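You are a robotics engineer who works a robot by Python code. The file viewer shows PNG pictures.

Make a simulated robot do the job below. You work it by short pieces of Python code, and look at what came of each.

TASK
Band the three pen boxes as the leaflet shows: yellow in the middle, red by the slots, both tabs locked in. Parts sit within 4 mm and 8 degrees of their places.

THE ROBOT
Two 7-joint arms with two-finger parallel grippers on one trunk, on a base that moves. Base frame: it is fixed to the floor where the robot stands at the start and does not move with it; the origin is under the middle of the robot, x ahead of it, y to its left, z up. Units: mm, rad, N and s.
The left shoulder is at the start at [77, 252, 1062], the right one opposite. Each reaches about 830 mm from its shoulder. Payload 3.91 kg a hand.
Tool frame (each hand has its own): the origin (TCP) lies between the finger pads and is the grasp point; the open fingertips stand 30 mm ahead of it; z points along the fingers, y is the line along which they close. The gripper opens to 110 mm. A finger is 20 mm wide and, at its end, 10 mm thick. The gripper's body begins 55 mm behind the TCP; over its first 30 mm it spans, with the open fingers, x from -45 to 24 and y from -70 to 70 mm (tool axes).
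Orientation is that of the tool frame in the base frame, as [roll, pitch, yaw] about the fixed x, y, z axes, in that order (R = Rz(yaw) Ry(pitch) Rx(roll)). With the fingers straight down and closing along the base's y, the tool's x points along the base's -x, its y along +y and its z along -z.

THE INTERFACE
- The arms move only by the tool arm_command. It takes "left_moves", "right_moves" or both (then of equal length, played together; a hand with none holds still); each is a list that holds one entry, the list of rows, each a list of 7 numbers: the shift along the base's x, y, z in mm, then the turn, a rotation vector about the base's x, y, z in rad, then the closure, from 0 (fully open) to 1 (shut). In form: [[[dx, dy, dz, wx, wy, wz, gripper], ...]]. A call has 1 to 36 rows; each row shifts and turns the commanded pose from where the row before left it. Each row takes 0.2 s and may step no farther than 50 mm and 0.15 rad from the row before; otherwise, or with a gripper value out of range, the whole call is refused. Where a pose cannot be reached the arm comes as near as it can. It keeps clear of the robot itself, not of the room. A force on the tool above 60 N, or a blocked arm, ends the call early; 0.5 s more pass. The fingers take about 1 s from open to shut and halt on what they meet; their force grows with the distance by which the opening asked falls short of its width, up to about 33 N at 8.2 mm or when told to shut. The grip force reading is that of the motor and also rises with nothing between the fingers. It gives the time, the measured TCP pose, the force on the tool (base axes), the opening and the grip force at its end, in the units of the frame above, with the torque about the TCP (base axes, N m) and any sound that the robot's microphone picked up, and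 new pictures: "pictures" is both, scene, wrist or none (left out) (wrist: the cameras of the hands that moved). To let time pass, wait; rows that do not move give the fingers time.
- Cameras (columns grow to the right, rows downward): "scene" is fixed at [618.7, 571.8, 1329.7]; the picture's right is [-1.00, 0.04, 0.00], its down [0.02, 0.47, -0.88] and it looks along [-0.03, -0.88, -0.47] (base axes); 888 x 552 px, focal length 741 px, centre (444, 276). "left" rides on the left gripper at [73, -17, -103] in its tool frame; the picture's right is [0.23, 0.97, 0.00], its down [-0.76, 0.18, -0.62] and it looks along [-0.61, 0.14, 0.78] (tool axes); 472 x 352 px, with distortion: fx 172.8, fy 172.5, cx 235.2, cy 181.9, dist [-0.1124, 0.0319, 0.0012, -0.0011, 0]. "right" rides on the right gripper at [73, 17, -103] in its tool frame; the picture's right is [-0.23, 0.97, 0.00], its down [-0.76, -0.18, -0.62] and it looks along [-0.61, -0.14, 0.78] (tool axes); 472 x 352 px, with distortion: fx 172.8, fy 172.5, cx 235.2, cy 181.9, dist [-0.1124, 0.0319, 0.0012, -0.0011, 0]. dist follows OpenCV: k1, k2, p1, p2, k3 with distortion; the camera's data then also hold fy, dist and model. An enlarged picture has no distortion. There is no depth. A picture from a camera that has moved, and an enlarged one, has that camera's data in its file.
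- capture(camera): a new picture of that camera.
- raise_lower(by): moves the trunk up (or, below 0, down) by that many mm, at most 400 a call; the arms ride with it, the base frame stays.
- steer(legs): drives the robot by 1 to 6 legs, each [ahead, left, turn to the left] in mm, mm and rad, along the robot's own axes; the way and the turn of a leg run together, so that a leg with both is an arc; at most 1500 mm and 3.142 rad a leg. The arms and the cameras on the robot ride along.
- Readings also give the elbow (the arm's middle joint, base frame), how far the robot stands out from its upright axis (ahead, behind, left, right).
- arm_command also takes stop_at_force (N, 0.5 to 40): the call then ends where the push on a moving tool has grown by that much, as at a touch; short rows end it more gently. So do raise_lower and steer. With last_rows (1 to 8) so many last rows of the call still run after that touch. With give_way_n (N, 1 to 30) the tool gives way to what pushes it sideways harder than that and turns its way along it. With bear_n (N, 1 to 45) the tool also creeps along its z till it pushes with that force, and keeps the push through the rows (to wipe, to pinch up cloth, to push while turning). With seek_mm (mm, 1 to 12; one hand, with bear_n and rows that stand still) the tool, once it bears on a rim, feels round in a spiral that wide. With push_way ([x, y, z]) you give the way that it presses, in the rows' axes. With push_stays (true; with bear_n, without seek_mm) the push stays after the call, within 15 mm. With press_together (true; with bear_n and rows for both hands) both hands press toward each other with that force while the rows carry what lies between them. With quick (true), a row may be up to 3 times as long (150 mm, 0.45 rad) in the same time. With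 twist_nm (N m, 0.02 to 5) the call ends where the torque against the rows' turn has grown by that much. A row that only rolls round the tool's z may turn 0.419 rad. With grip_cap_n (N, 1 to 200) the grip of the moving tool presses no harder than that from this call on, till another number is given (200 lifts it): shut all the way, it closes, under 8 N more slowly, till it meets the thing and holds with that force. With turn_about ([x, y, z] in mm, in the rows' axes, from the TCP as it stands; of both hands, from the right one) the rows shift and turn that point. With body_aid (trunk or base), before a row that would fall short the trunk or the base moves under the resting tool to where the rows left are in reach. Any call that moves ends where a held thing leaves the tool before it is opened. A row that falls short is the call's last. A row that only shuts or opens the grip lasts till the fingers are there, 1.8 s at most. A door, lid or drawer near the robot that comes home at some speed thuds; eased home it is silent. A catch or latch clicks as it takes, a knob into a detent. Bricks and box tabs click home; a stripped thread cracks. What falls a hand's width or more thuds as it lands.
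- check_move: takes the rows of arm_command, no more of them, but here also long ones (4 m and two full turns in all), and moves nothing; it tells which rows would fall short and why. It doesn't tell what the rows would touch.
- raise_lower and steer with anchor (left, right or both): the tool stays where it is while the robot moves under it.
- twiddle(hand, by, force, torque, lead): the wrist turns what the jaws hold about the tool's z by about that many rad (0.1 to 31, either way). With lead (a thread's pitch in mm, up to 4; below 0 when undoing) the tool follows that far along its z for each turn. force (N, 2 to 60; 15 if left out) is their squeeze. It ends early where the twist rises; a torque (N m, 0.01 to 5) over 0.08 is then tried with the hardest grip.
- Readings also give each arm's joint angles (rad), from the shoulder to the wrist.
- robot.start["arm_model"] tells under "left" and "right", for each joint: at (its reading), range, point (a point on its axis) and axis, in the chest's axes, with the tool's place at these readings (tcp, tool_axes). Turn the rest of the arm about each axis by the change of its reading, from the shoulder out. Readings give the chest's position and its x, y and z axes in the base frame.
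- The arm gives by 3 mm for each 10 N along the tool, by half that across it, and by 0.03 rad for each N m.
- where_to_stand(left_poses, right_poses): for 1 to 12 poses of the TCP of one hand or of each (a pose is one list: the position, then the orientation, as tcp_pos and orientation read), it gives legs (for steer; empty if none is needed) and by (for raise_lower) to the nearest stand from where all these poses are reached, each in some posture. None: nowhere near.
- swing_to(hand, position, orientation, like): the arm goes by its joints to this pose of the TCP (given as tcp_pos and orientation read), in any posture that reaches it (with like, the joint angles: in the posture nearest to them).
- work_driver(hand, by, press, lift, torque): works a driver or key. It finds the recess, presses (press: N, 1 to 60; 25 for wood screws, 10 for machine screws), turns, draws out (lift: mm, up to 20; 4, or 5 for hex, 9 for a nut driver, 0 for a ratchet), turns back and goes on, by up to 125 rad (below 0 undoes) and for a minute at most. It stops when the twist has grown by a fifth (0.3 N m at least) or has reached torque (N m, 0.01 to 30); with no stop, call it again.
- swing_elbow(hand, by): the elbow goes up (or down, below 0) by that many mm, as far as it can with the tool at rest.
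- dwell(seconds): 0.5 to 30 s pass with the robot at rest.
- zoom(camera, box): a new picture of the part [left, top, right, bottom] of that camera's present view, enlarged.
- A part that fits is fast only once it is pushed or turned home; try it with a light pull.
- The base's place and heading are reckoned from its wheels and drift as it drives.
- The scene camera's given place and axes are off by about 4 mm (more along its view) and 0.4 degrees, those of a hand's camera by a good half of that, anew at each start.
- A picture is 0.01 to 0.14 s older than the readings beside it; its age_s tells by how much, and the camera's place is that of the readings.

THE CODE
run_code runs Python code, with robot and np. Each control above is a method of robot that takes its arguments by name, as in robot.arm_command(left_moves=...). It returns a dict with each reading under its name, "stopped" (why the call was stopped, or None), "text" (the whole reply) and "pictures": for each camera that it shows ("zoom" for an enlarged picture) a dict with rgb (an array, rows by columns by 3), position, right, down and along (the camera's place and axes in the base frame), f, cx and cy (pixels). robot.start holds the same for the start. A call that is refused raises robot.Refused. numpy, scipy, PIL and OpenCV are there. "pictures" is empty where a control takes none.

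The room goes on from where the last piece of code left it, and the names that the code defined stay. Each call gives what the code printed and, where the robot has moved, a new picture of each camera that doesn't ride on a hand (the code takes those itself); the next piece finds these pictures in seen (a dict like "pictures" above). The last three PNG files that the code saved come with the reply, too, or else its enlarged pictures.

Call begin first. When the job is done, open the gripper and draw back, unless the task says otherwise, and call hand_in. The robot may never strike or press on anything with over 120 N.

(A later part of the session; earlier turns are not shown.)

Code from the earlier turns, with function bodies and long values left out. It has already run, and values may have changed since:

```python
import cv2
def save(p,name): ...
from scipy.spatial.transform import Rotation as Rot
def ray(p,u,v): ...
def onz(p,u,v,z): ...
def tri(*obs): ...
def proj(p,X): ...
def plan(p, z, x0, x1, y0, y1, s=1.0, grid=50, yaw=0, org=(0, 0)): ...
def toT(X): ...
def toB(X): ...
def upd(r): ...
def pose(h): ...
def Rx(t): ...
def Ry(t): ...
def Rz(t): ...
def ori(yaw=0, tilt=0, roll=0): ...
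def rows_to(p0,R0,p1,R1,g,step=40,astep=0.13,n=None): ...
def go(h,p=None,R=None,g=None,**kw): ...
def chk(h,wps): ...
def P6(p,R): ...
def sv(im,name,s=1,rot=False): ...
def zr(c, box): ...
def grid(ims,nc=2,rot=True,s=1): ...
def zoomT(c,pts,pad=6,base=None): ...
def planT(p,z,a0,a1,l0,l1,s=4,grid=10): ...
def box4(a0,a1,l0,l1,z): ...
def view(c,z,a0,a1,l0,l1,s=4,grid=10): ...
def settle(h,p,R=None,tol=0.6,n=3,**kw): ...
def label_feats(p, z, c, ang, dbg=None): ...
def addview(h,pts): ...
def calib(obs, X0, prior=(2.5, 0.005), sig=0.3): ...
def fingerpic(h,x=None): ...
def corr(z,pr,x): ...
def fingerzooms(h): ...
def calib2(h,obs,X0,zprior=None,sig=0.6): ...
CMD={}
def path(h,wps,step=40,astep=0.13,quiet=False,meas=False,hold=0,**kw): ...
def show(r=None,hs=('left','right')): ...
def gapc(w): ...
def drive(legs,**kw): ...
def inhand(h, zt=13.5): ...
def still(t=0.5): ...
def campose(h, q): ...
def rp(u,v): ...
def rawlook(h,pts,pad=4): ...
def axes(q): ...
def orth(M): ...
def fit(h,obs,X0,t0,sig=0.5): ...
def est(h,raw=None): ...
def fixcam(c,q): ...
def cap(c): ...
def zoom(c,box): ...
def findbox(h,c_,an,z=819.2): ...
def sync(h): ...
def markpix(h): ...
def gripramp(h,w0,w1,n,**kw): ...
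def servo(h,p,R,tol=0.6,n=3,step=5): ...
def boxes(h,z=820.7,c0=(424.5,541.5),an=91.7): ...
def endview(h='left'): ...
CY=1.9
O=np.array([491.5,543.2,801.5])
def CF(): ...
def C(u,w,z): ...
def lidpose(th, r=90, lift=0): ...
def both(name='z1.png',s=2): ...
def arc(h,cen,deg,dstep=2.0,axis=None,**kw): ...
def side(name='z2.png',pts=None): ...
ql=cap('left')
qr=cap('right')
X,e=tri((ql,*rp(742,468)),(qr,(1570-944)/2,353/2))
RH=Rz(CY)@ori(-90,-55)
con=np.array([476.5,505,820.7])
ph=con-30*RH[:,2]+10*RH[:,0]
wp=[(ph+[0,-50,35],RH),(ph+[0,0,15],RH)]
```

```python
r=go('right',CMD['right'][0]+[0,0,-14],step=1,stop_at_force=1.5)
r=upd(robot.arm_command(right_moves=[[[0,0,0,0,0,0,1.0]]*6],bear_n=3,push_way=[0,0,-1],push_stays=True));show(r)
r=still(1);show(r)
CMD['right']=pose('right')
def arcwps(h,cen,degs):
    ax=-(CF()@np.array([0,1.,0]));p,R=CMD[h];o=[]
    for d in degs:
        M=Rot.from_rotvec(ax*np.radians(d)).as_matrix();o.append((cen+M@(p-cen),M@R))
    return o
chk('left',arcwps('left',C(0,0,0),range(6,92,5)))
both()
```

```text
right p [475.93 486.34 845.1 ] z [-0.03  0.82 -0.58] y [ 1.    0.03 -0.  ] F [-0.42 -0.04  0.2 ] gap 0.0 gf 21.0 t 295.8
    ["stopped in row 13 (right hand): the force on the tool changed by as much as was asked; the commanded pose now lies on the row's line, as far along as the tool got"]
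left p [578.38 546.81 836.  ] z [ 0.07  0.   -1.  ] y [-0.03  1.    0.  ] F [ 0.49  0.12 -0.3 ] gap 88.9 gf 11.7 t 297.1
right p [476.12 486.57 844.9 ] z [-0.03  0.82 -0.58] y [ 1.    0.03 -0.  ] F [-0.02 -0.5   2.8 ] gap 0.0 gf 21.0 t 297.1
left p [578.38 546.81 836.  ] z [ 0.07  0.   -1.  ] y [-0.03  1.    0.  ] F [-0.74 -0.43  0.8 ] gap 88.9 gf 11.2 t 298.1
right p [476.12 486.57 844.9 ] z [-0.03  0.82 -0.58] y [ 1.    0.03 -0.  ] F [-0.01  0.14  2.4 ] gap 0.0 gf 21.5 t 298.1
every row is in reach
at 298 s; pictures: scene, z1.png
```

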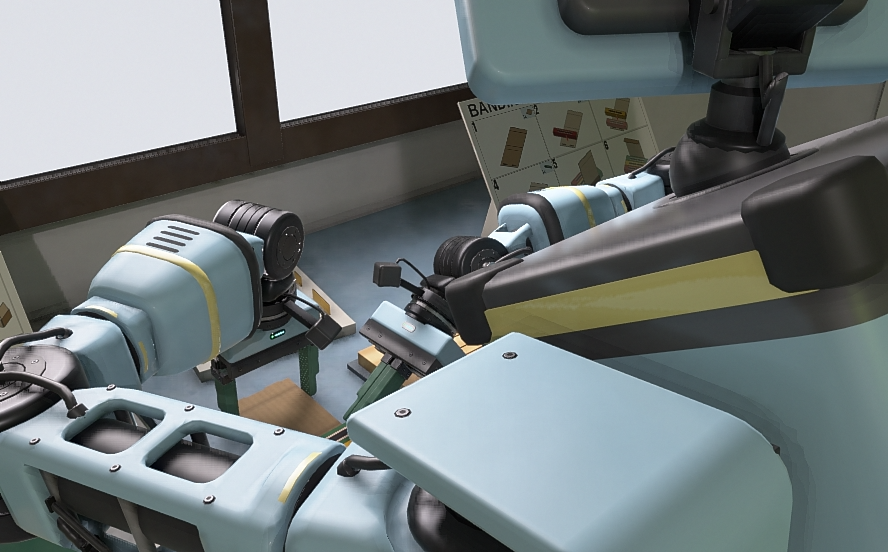

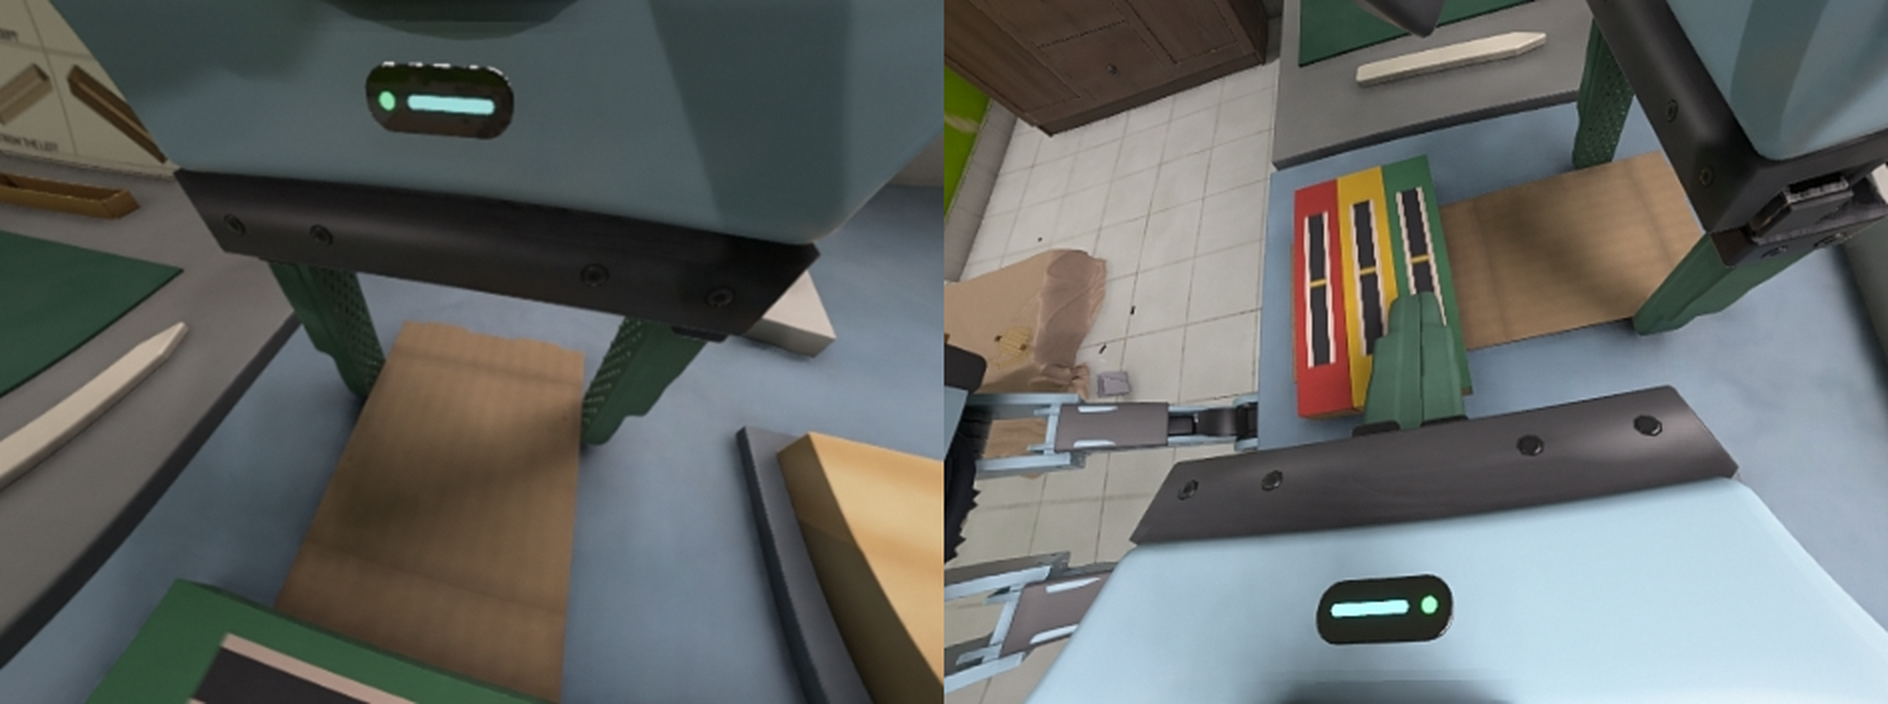

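```python
TH=4
def lidstep(d,**kw):
    global TH
    r=arc('left',C(0,0,0),d,hold=1,quiet=True,**kw);TH+=d
    r2=still(0.6);p,R=pose('left');F=R.T@toT(r2['left_force'])
    print('TH',TH,'p',p,'err',p-CMD['left'][0],'F tool',F,'Fr',toT(r2['right_force']),'pr',pose('right')[0],'gap',r2['left_finger_gap'],r['stopped'] or '')
    return r['stopped'] is None and np.linalg.norm(F)<6
for k in range(4):
    if not lidstep(10): break
both();side()
```

```text
TH 14 p [573.12 546.1  852.1 ] err [0.14 0.01 0.1 ] F tool [-0.24  0.22 -0.76] Fr [ 0.22 -0.05  3.1 ] pr [476.04 486.64 844.9 ] gap 84.3 stopped in row 6 (left hand): the held thing left the tool; the commanded pose is now the measured one
at 300 s; pictures: scene, z1.png, z2.png
```

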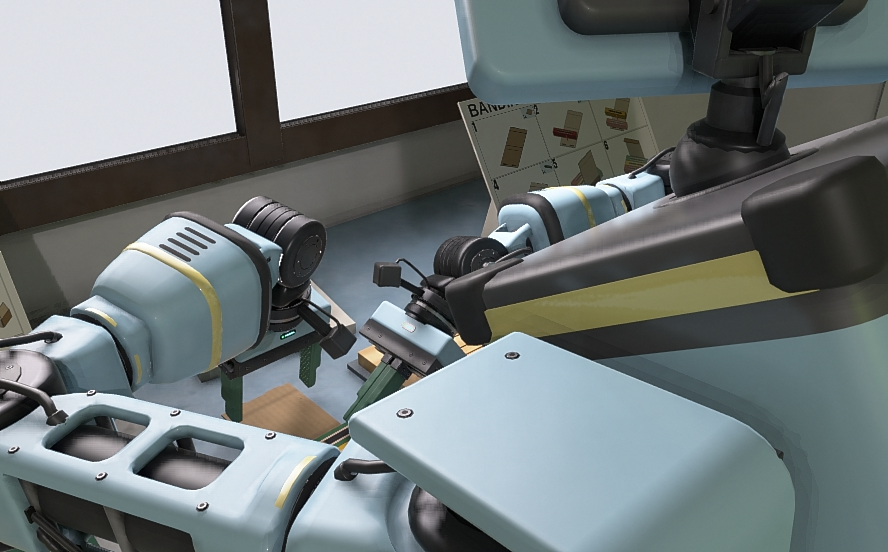

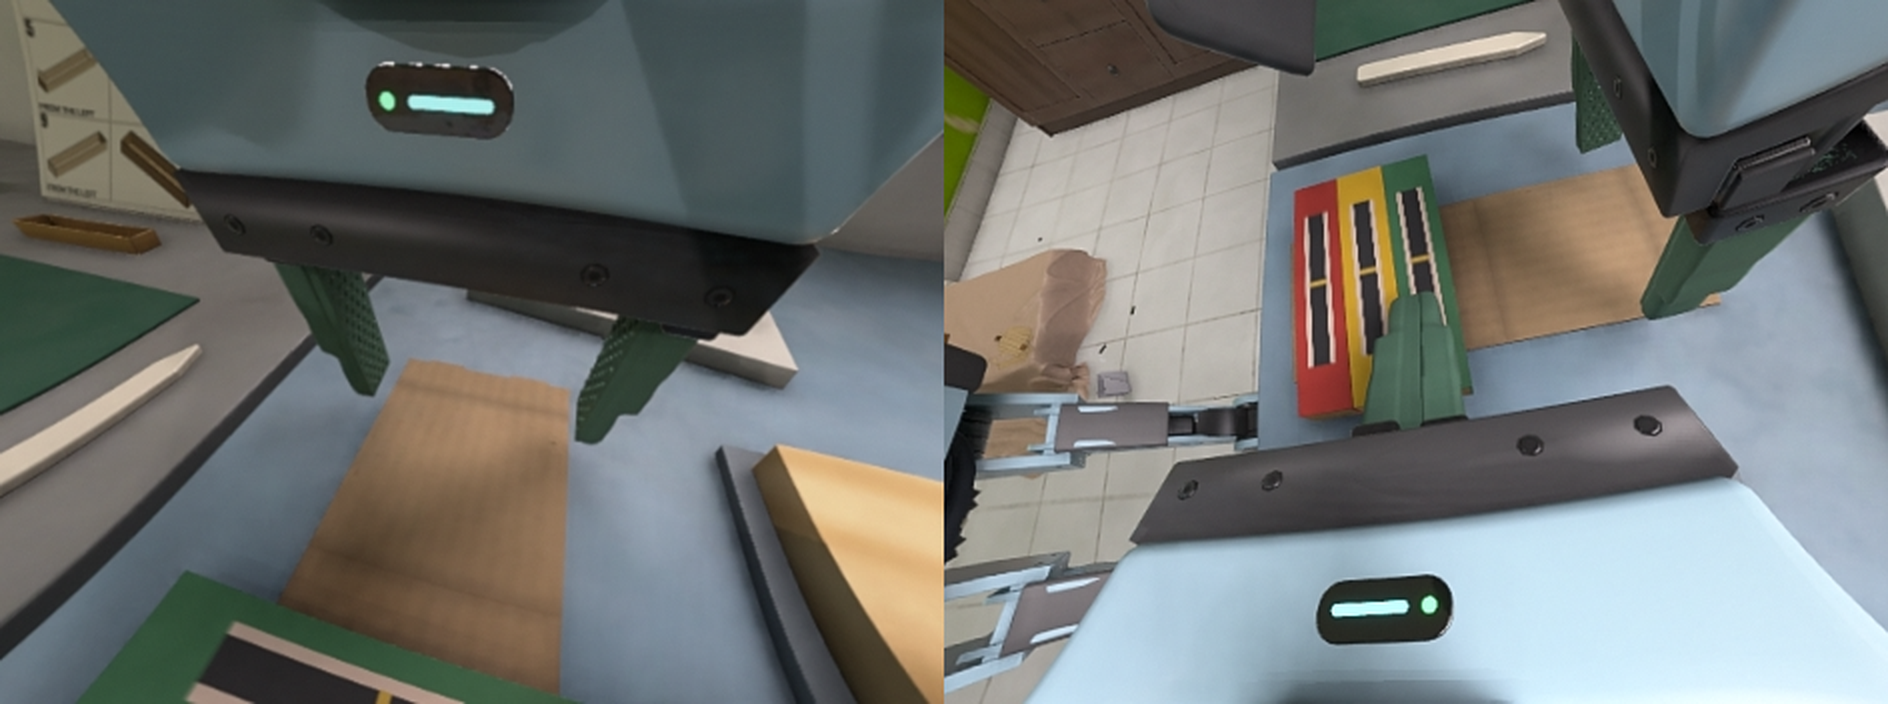

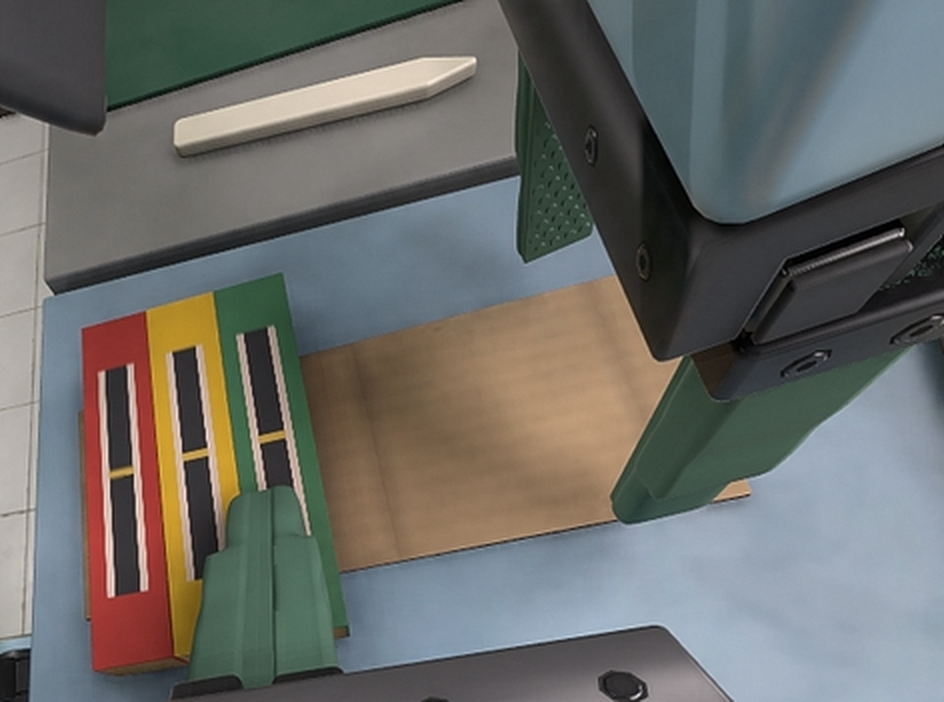

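```python
go('right',pose('right')[0]+[0,0,1.3],meas=True,step=1,hold=1)
p,R=lidpose(0,lift=12)
go('left',None,None,gapc(100),hold=2)
go('left',p,R,step=8,astep=0.06);servo('left',p,R)
r=go('left',CMD['left'][0]+[0,0,-16],step=0.8,stop_at_force=3)
r=still();show(r,('left',));print(toT(r['left_wrist_torque']),est('left')[0])
i1,zq=view('left',801.5,490,630,480,615,s=7);sv(i1,'z1.png')
```

```text
right p [475.83 486.55 845.  ] z [-0.03  0.82 -0.58] y [ 1.    0.03 -0.  ] F [ 0.27 -0.61  2.  ] gap 0.0 gf 22.0 t 301.1
left p [573.15 545.82 852.1 ] z [ 0.23  0.01 -0.97] y [-0.03  1.    0.  ] F [-0.35 -0.1  -0.2 ] gap 100.6 gf 0.0 t 302.1
left p [580.92 546.27 841.8 ] z [-0. -0. -1.] y [-0.03  1.   -0.  ] F [-0.03  0.28 -0.6 ] gap 100.6 gf 0.0 t 303.6
servo left [581.38 547.9  843.56] err [-0.07  1.72  0.76] [-0.03  0.05 -0.03]
left p [580.93 547.69 829.2 ] z [-0. -0. -1.] y [-0.03  1.   -0.  ] F [ 0.81 -0.28 -0.9 ] gap 100.6 gf 0.0 t 311.3
    ["stopped in row 19 (left hand): the force on the tool changed by as much as was asked; the commanded pose now lies on the row's line, as far along as the tool got"]
left p [580.93 547.69 829.2 ] z [-0. -0. -1.] y [-0.03  1.   -0.  ] F [ 0.78  0.   -0.2 ] gap 100.6 gf 0.2 t 311.8
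[-0.05 -0.02 -0.04] [582.23 547.92 829.22]
at 312 s; pictures: scene, z1.png
```

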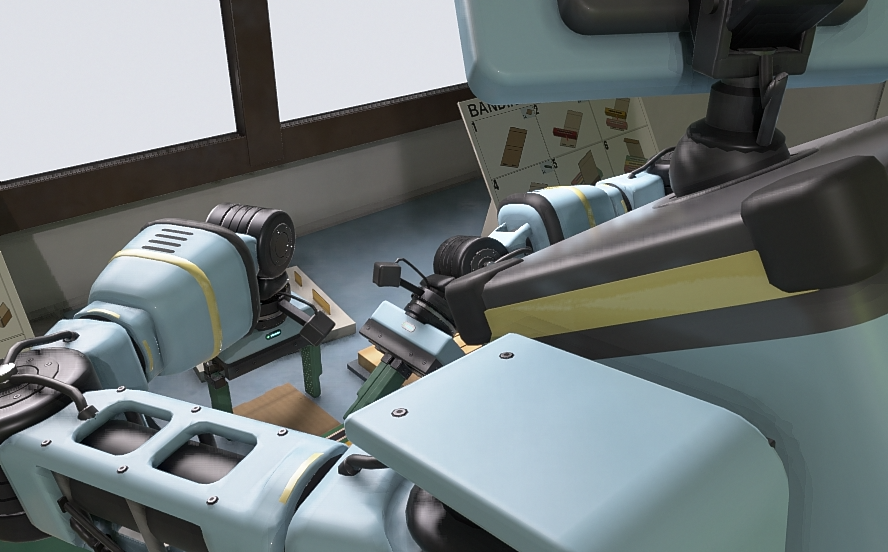

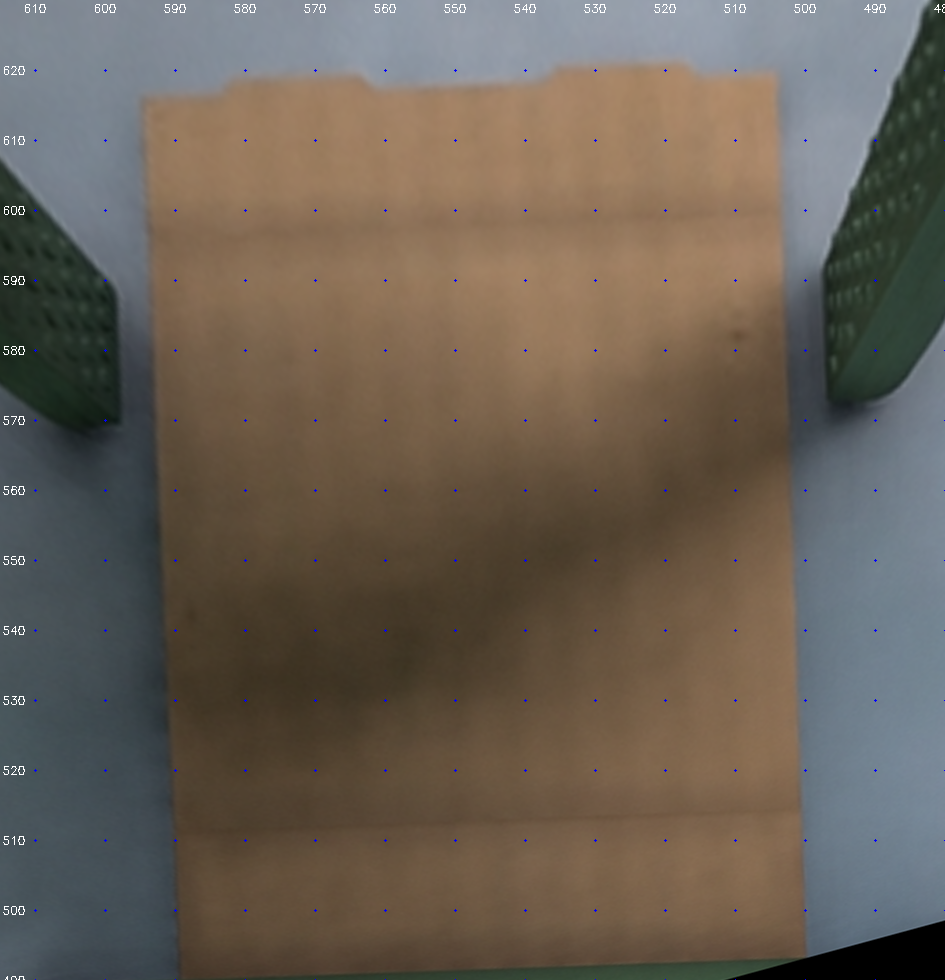

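```python
go('right',CMD['right'][0]+[0,0,1.2],step=1,hold=2)
go('left',CMD['left'][0]+[0,0.4,-1.3],step=0.7,hold=3)
r=gripramp('left',100,78,10,grip_cap_n=20)
r=still(0.6);show(r)
G0=(CMD['left'][0]+[0,0,0.5],CMD['left'][1]);LW=20.7
def chain(th,ph,G=None,O_=None):
    # pose of a tool fixed to the lid: wall at ph, lid at th (deg); G is its pose with the band flat
    G=G or G0;O_=O if O_ is None else O_
    M=CF()@Ry(-th)@CF().T;c2f=O_+CF()@np.array([LW,0,0]);c2=O_+CF()@Ry(-ph)@np.array([LW,0,0])
    return c2+M@(G[0]-c2f),M@G[1]
def raise_to(t0,t1,fr=0.55,d=3,**kw):
    r=path('left',[chain(t,fr*t) for t in np.arange(t0+d,t1+.1,d)],quiet=True,**kw);show(r);return r
r=raise_to(0,30)
both();side()
```

```text
right p [475.48 485.8  847.1 ] z [-0.03  0.82 -0.58] y [ 1.    0.03 -0.  ] F [0.61 0.27 0.6 ] gap 0.0 gf 21.3 t 312.7
left p [580.94 547.55 829.2 ] z [-0. -0. -1.] y [-0.03  1.   -0.  ] F [-0.42 -0.04  2.6 ] gap 100.5 gf 0.0 t 313.8
left p [581.09 547.42 829.4 ] z [ 0.  0. -1.] y [-0.04  1.    0.  ] F [0.05 0.22 2.9 ] gap 88.8 gf 19.0 t 317.0
left p [581.09 547.42 829.4 ] z [ 0.  0. -1.] y [-0.04  1.    0.  ] F [ 0.17 -0.27  2.3 ] gap 88.8 gf 19.2 t 317.6
right p [475.48 485.8  847.2 ] z [-0.03  0.82 -0.58] y [ 1.    0.03 -0.  ] F [-0.35  0.68 -0.3 ] gap 0.0 gf 21.5 t 317.6
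left p [557.62 545.56 865.3 ] z [ 0.5   0.02 -0.87] y [-0.04  1.    0.  ] F [-0.4   0.46 -0.9 ] gap 88.8 gf 19.3 t 320.0
right p [475.56 485.74 847.2 ] z [-0.03  0.82 -0.58] y [ 1.    0.03 -0.  ] F [0.68 0.35 0.2 ] gap 0.0 gf 21.5 t 320.0
at 320 s; pictures: scene, z1.png, z2.png
```

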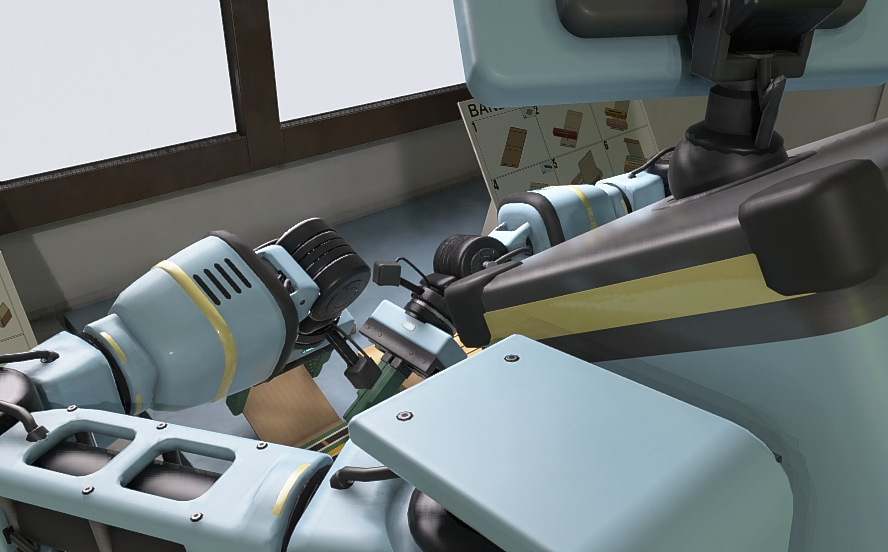

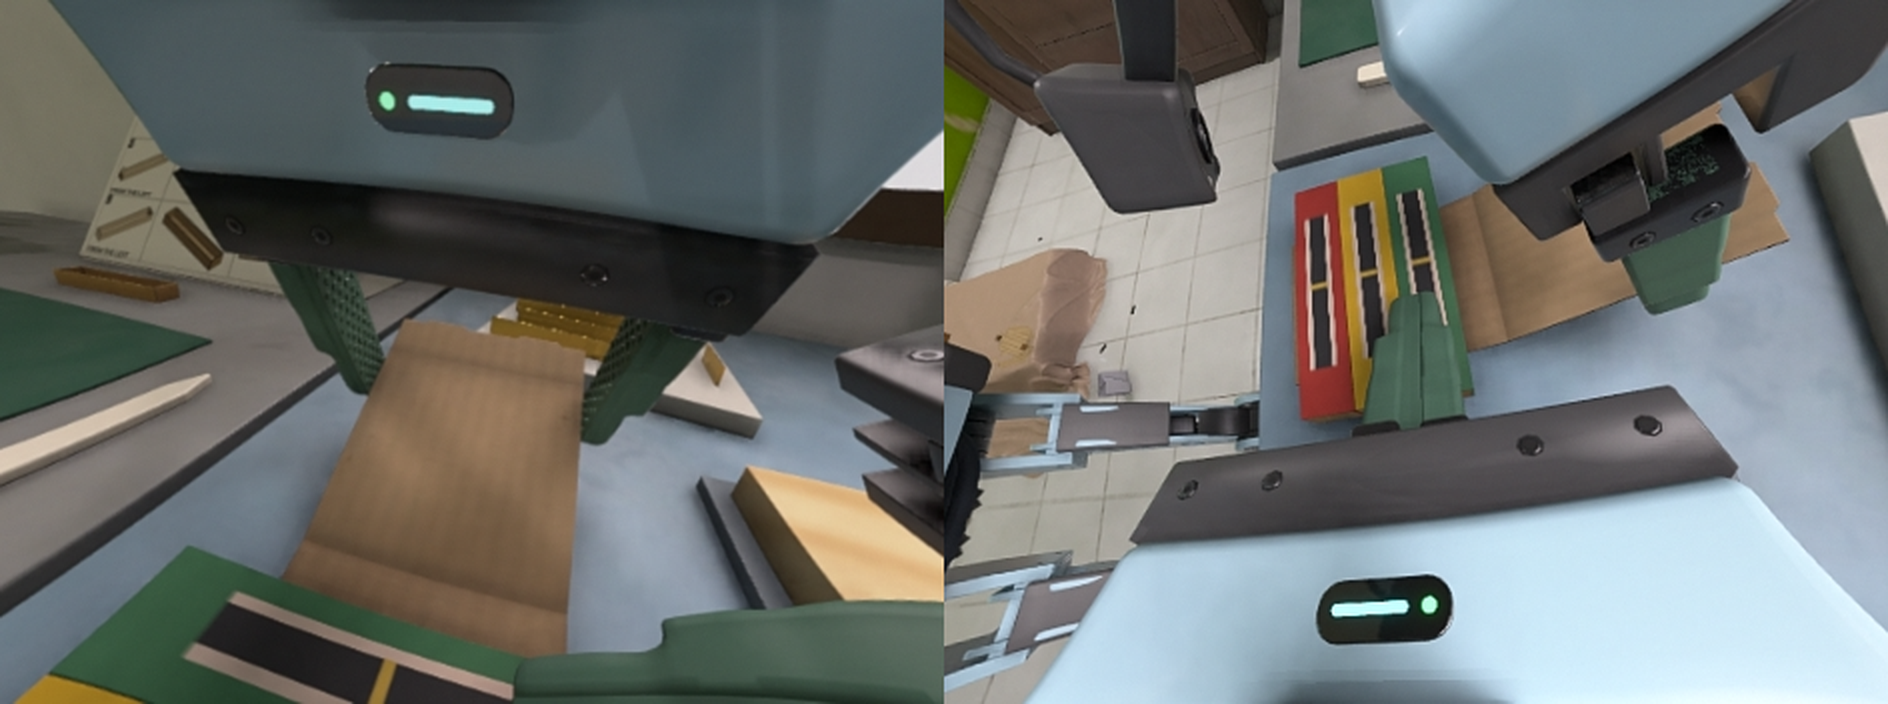

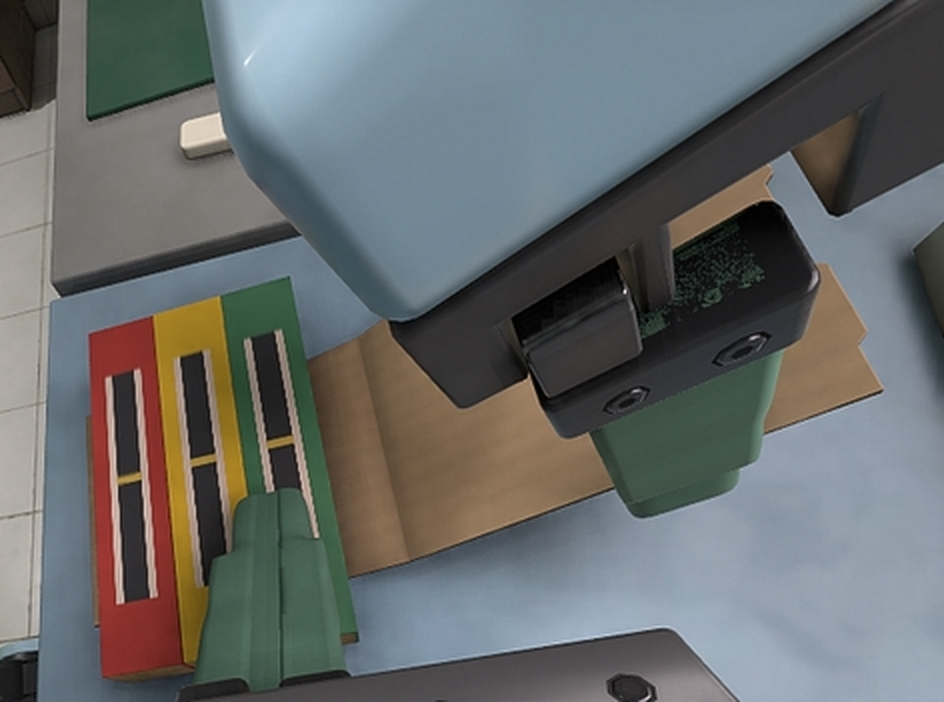

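```python
chk('left',[chain(t,0.55*t) for t in range(35,91,5)])
r=raise_to(30,60)
both();side()
```

```text
every row is in reach
left p [520.62 543.98 887.  ] z [ 0.87  0.04 -0.5 ] y [-0.04  1.   -0.  ] F [ 0.41 -0.6   0.9 ] gap 88.8 gf 19.1 t 322.6
right p [475.63 485.68 847.  ] z [-0.03  0.82 -0.58] y [ 1.    0.03 -0.  ] F [ 0.12 -0.49 -1.  ] gap 0.0 gf 21.2 t 322.6
at 323 s; pictures: scene, z1.png, z2.png
```

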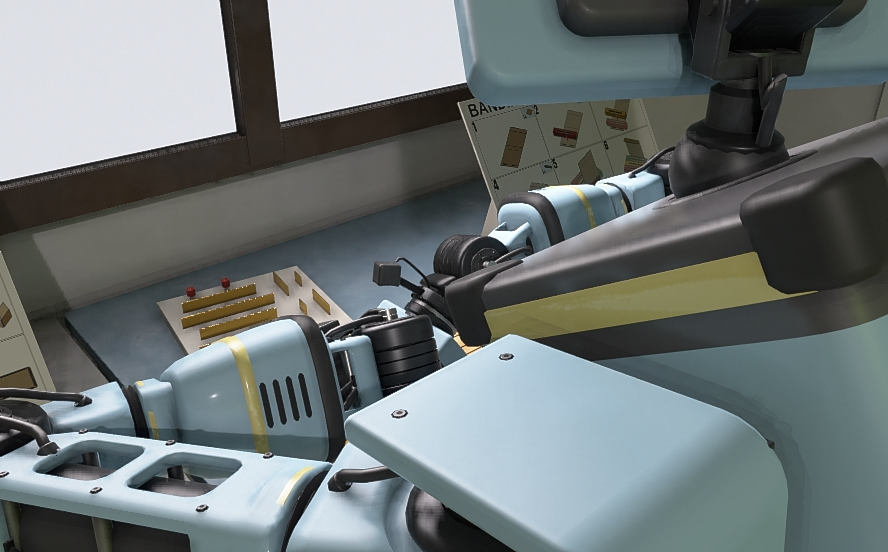

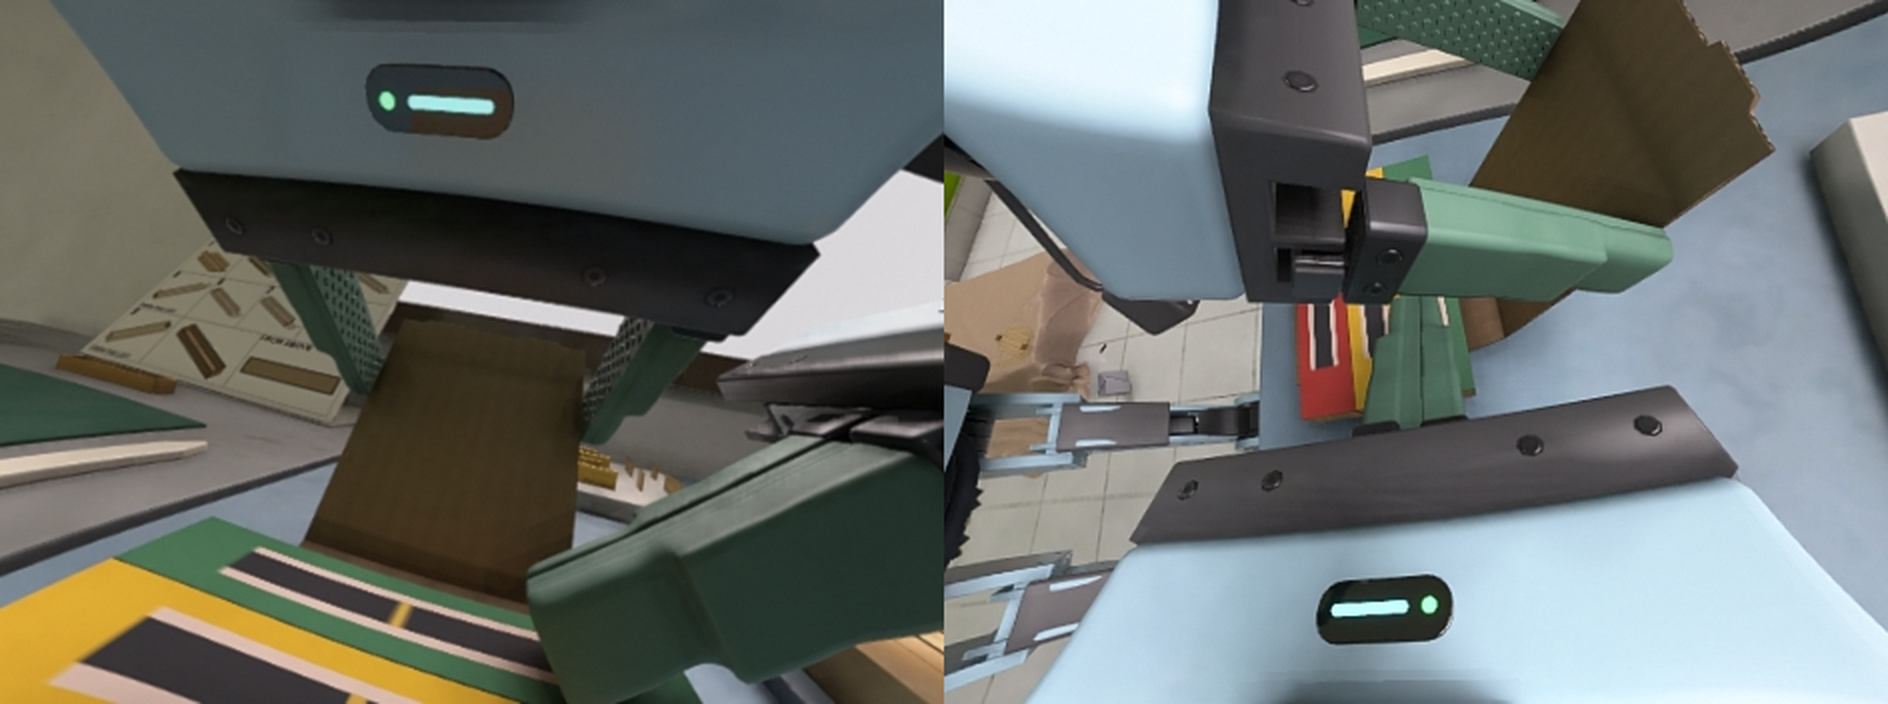

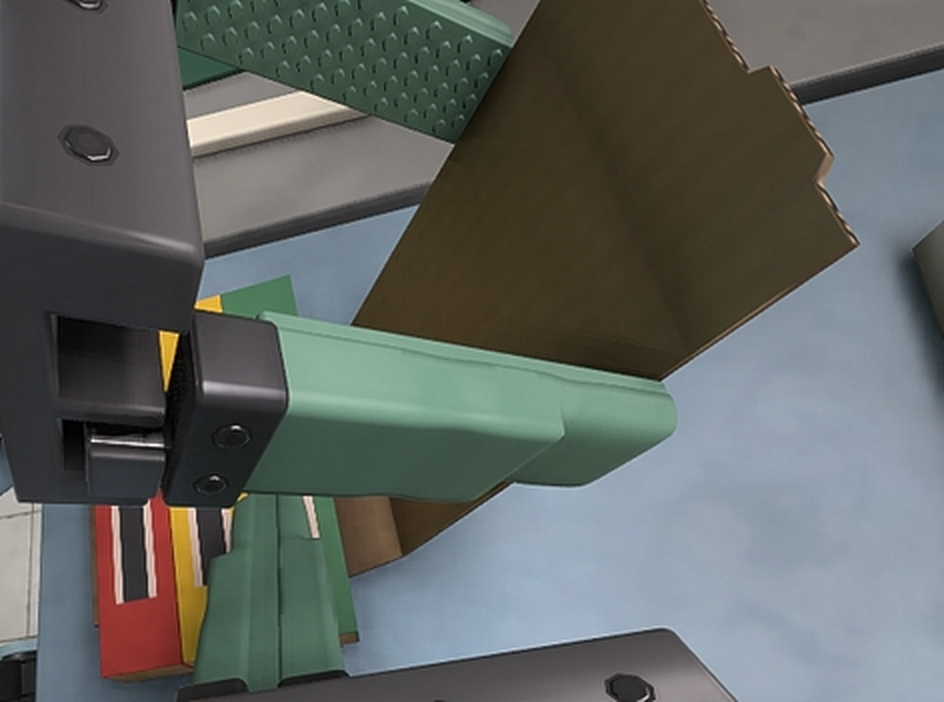

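```python
wp=[chain(t,t-27+ (t-60)*0.1) for t in np.arange(63,87.1,3)]
chk('left',wp)
r=path('left',wp);show(r)
q_a=cap('right')
gripramp('left',80,104,6)
still(1)
both()
sv(q_a,'z2.png',2)
```

```text
every row is in reach
left p [477.29 542.58 891.5 ] z [ 1.    0.04 -0.05] y [-0.04  1.   -0.  ] F [ 0.28  0.03 -0.9 ] gap 88.8 gf 19.3 t 324.9
left p [477.29 542.58 891.5 ] z [ 1.    0.04 -0.05] y [-0.04  1.   -0.  ] F [ 0.28  0.03 -0.9 ] gap 88.8 gf 19.3 t 324.9
right p [475.65 485.54 847.6 ] z [-0.03  0.82 -0.58] y [1.   0.03 0.  ] F [-0.28 -0.03  0.8 ] gap 0.0 gf 21.3 t 324.9
left p [477.35 542.66 891.7 ] z [ 1.    0.03 -0.05] y [-0.03  1.   -0.  ] F [-0.42 -0.04  0.5 ] gap 104.0 gf 0.0 t 326.7
at 328 s; pictures: scene, z1.png, z2.png
```

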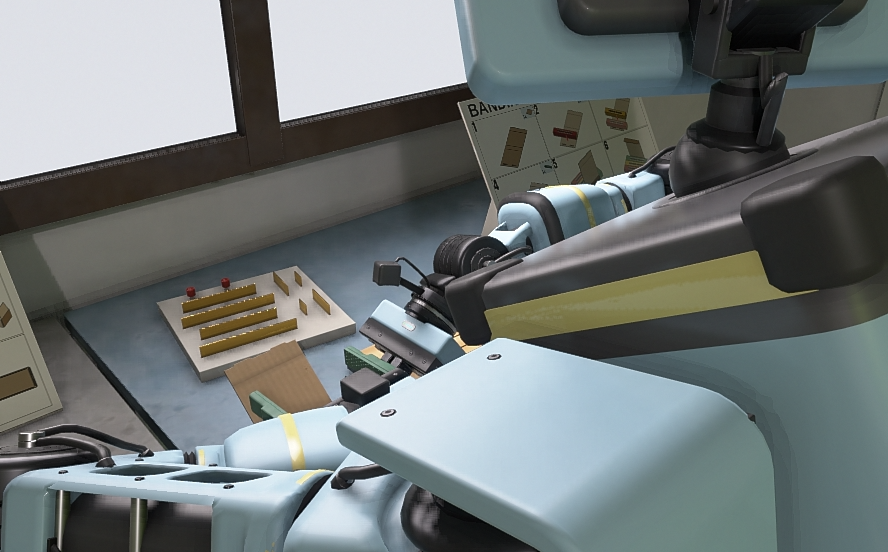

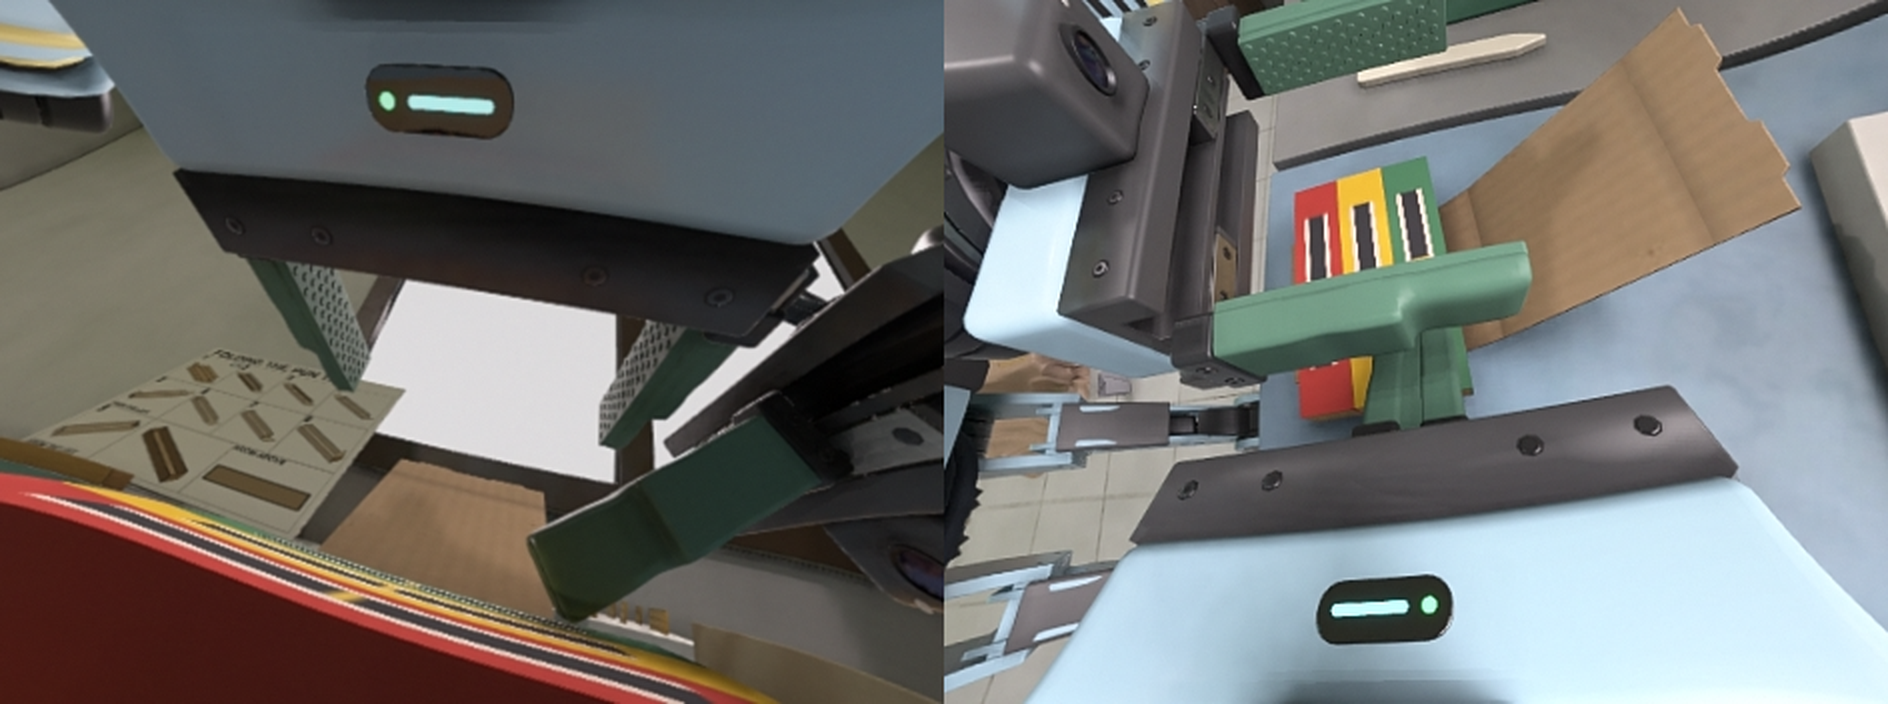

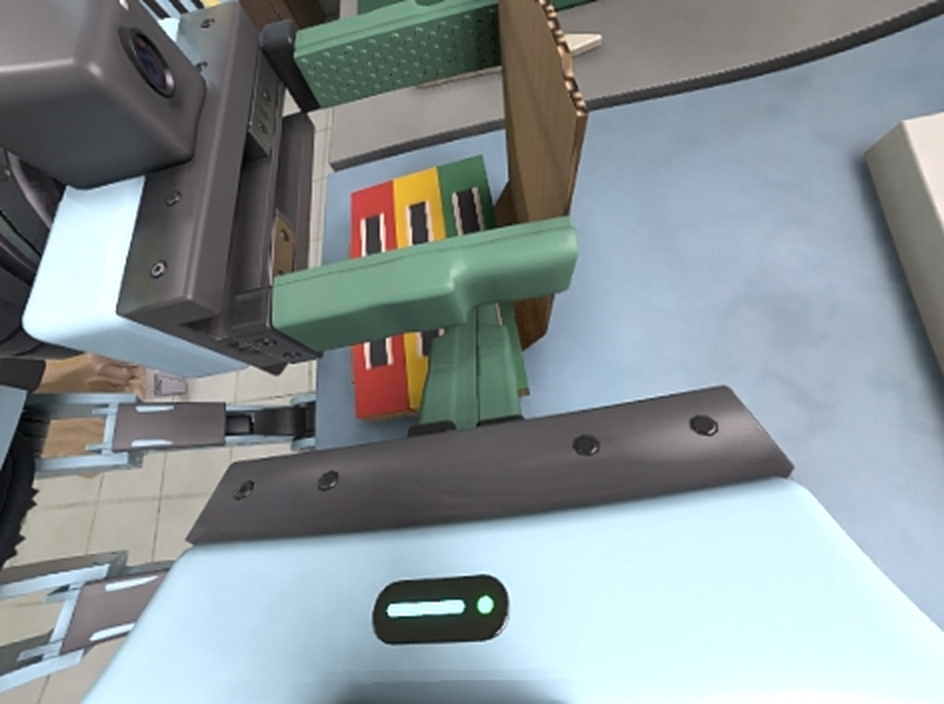

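```python
def toC(X): return (np.array(X)-O)@CF()
def onw(p,u,v,w):
    o,d=ray(p,u,v);o=toC(toT(o));d=toT(d)@CF();return o+d*(w-o[1])/d[1]
def prof(c,w,u0,u1,z0,z1,s=5,p=None,grid=10,marks=()):
    if p is None: p=zoomT(c,[C(u,w,z) for u in(u0,u1) for z in (z0,z1)],pad=2)
    W=int((u1-u0)*s);H=int((z1-z0)*s)
    U,Zz=np.meshgrid(u0+(np.arange(W)+.5)/s,z1-(np.arange(H)+.5)/s)
    P=O+np.stack([U.ravel(),np.full(U.size,w),Zz.ravel()],1)@CF().T
    uv=proj(p,toB(P)).astype(np.float32)
    im=np.ascontiguousarray(cv2.remap(p['rgb'],uv[:,0].reshape(H,W),uv[:,1].reshape(H,W),cv2.INTER_CUBIC))
    for z in np.arange(np.ceil(z0/grid)*grid,z1,grid):
        r=int((z1-z)*s);cv2.putText(im,str(int(z)),(2,r+4),0,0.38,(255,255,255),1)
        for u in np.arange(np.ceil(u0/grid)*grid,u1,grid): cv2.drawMarker(im,(int((u-u0)*s),r),(0,0,255),cv2.MARKER_CROSS,3,1)
    for u in np.arange(np.ceil(u0/grid)*grid,u1,grid): cv2.putText(im,str(int(u)),(int((u-u0)*s)-8,12),0,0.38,(255,255,255),1)
    for u,z in marks: cv2.circle(im,(int((u-u0)*s),int((z1-z)*s)),4,(255,0,0),1)
    return im
wp=[chain(t,t-27+ (t-60)*0.1) for t in (81,75,69,63)]
p,R=wp[-1]
wp+=[(p+[0,15,25],R),(p+[15,90,70],ori(CY,40))]
chk('left',wp)
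path('left',wp,step=20);still()
sv(prof('right',-44.65,-20,120,-10,110,s=7),'z1.png');both('z2.png')
```

```text
every row is in reach
left p [530.33 635.1  958.5 ] z [ 0.65  0.02 -0.76] y [-0.03  1.   -0.  ] F [-0.62  0.51  0.  ] gap 104.0 gf 0.1 t 330.4
at 331 s; pictures: scene, z1.png, z2.png
```

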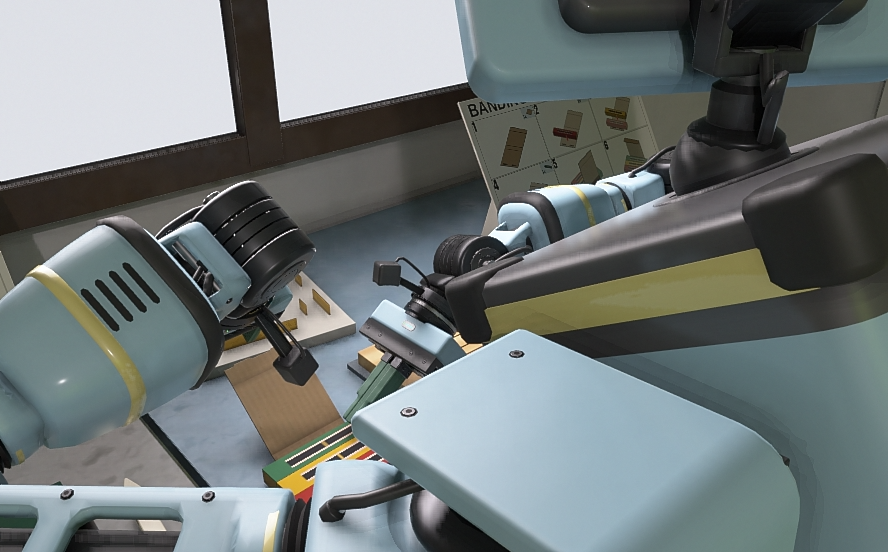

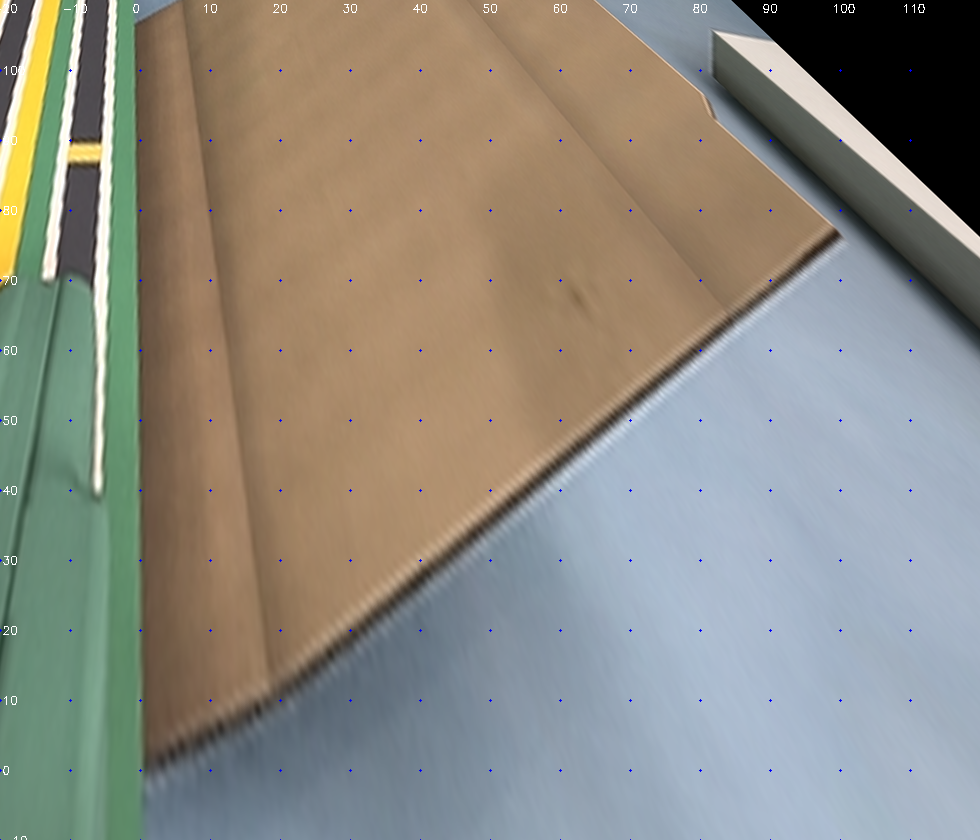

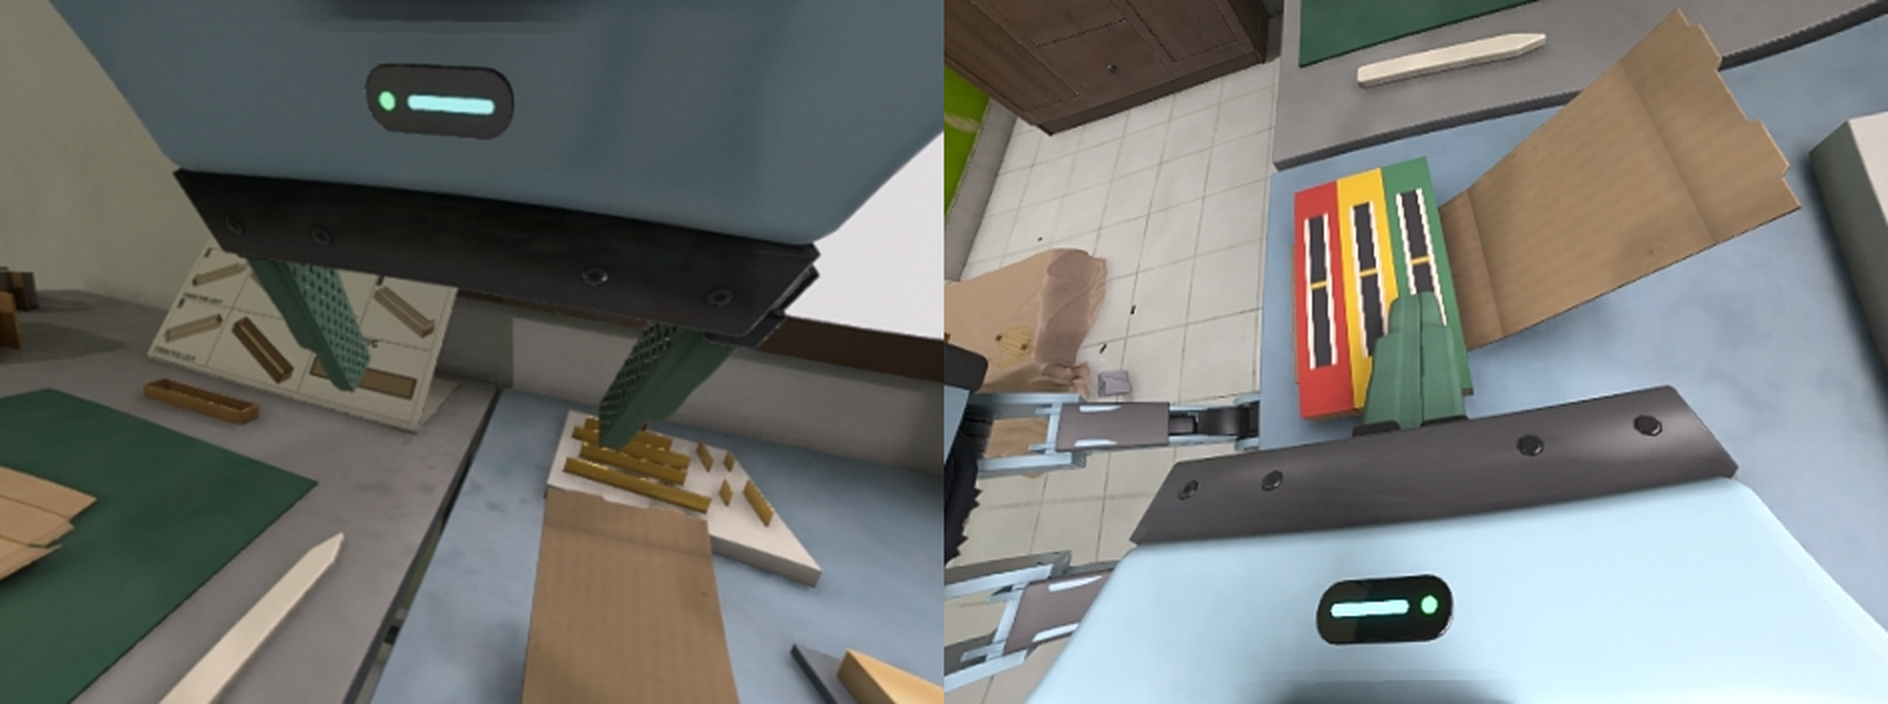

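```python
go('right',CMD['right'][0]+[0,0,8],step=4)
go('right',CMD['right'][0]+[0,-70,40],step=20)
path('left',[([480,600,950],ori(-40,10)),([440,548,890],ori(-88.1))],step=25);sync('left')
i1,zq=view('left',802.0,385,520,480,620,s=6)
i2=planT(zq,820.5,385,520,480,620,s=6)
sv(np.hstack([i1,i2]),'z1.png');boxes('left')
```

```text
right p [475.71 486.39 853.8 ] z [-0.03  0.82 -0.58] y [ 1.    0.03 -0.  ] F [0.02 0.5  0.1 ] gap 0.0 gf 21.3 t 331.7
right p [475.8  415.59 894.3 ] z [-0.03  0.81 -0.58] y [ 1.    0.03 -0.  ] F [ 0.73 -0.22 -0.3 ] gap 0.0 gf 21.7 t 333.1
left p [440.5  546.28 892.5 ] z [ 0. -0. -1.] y [1.   0.03 0.  ] F [-0.67  0.29 -1.2 ] gap 104.0 gf 0.0 t 336.3
box [423.08 540.93 820.7 ] ang 92.26 len 46.38 [346, 350]
box [450.06 542.39 820.7 ] ang 92.31 len 46.15 [347, 353]
box [477.05 543.49 820.7 ] ang 92.34 len 46.87 [351, 358]
at 337 s; pictures: scene, z1.png
```

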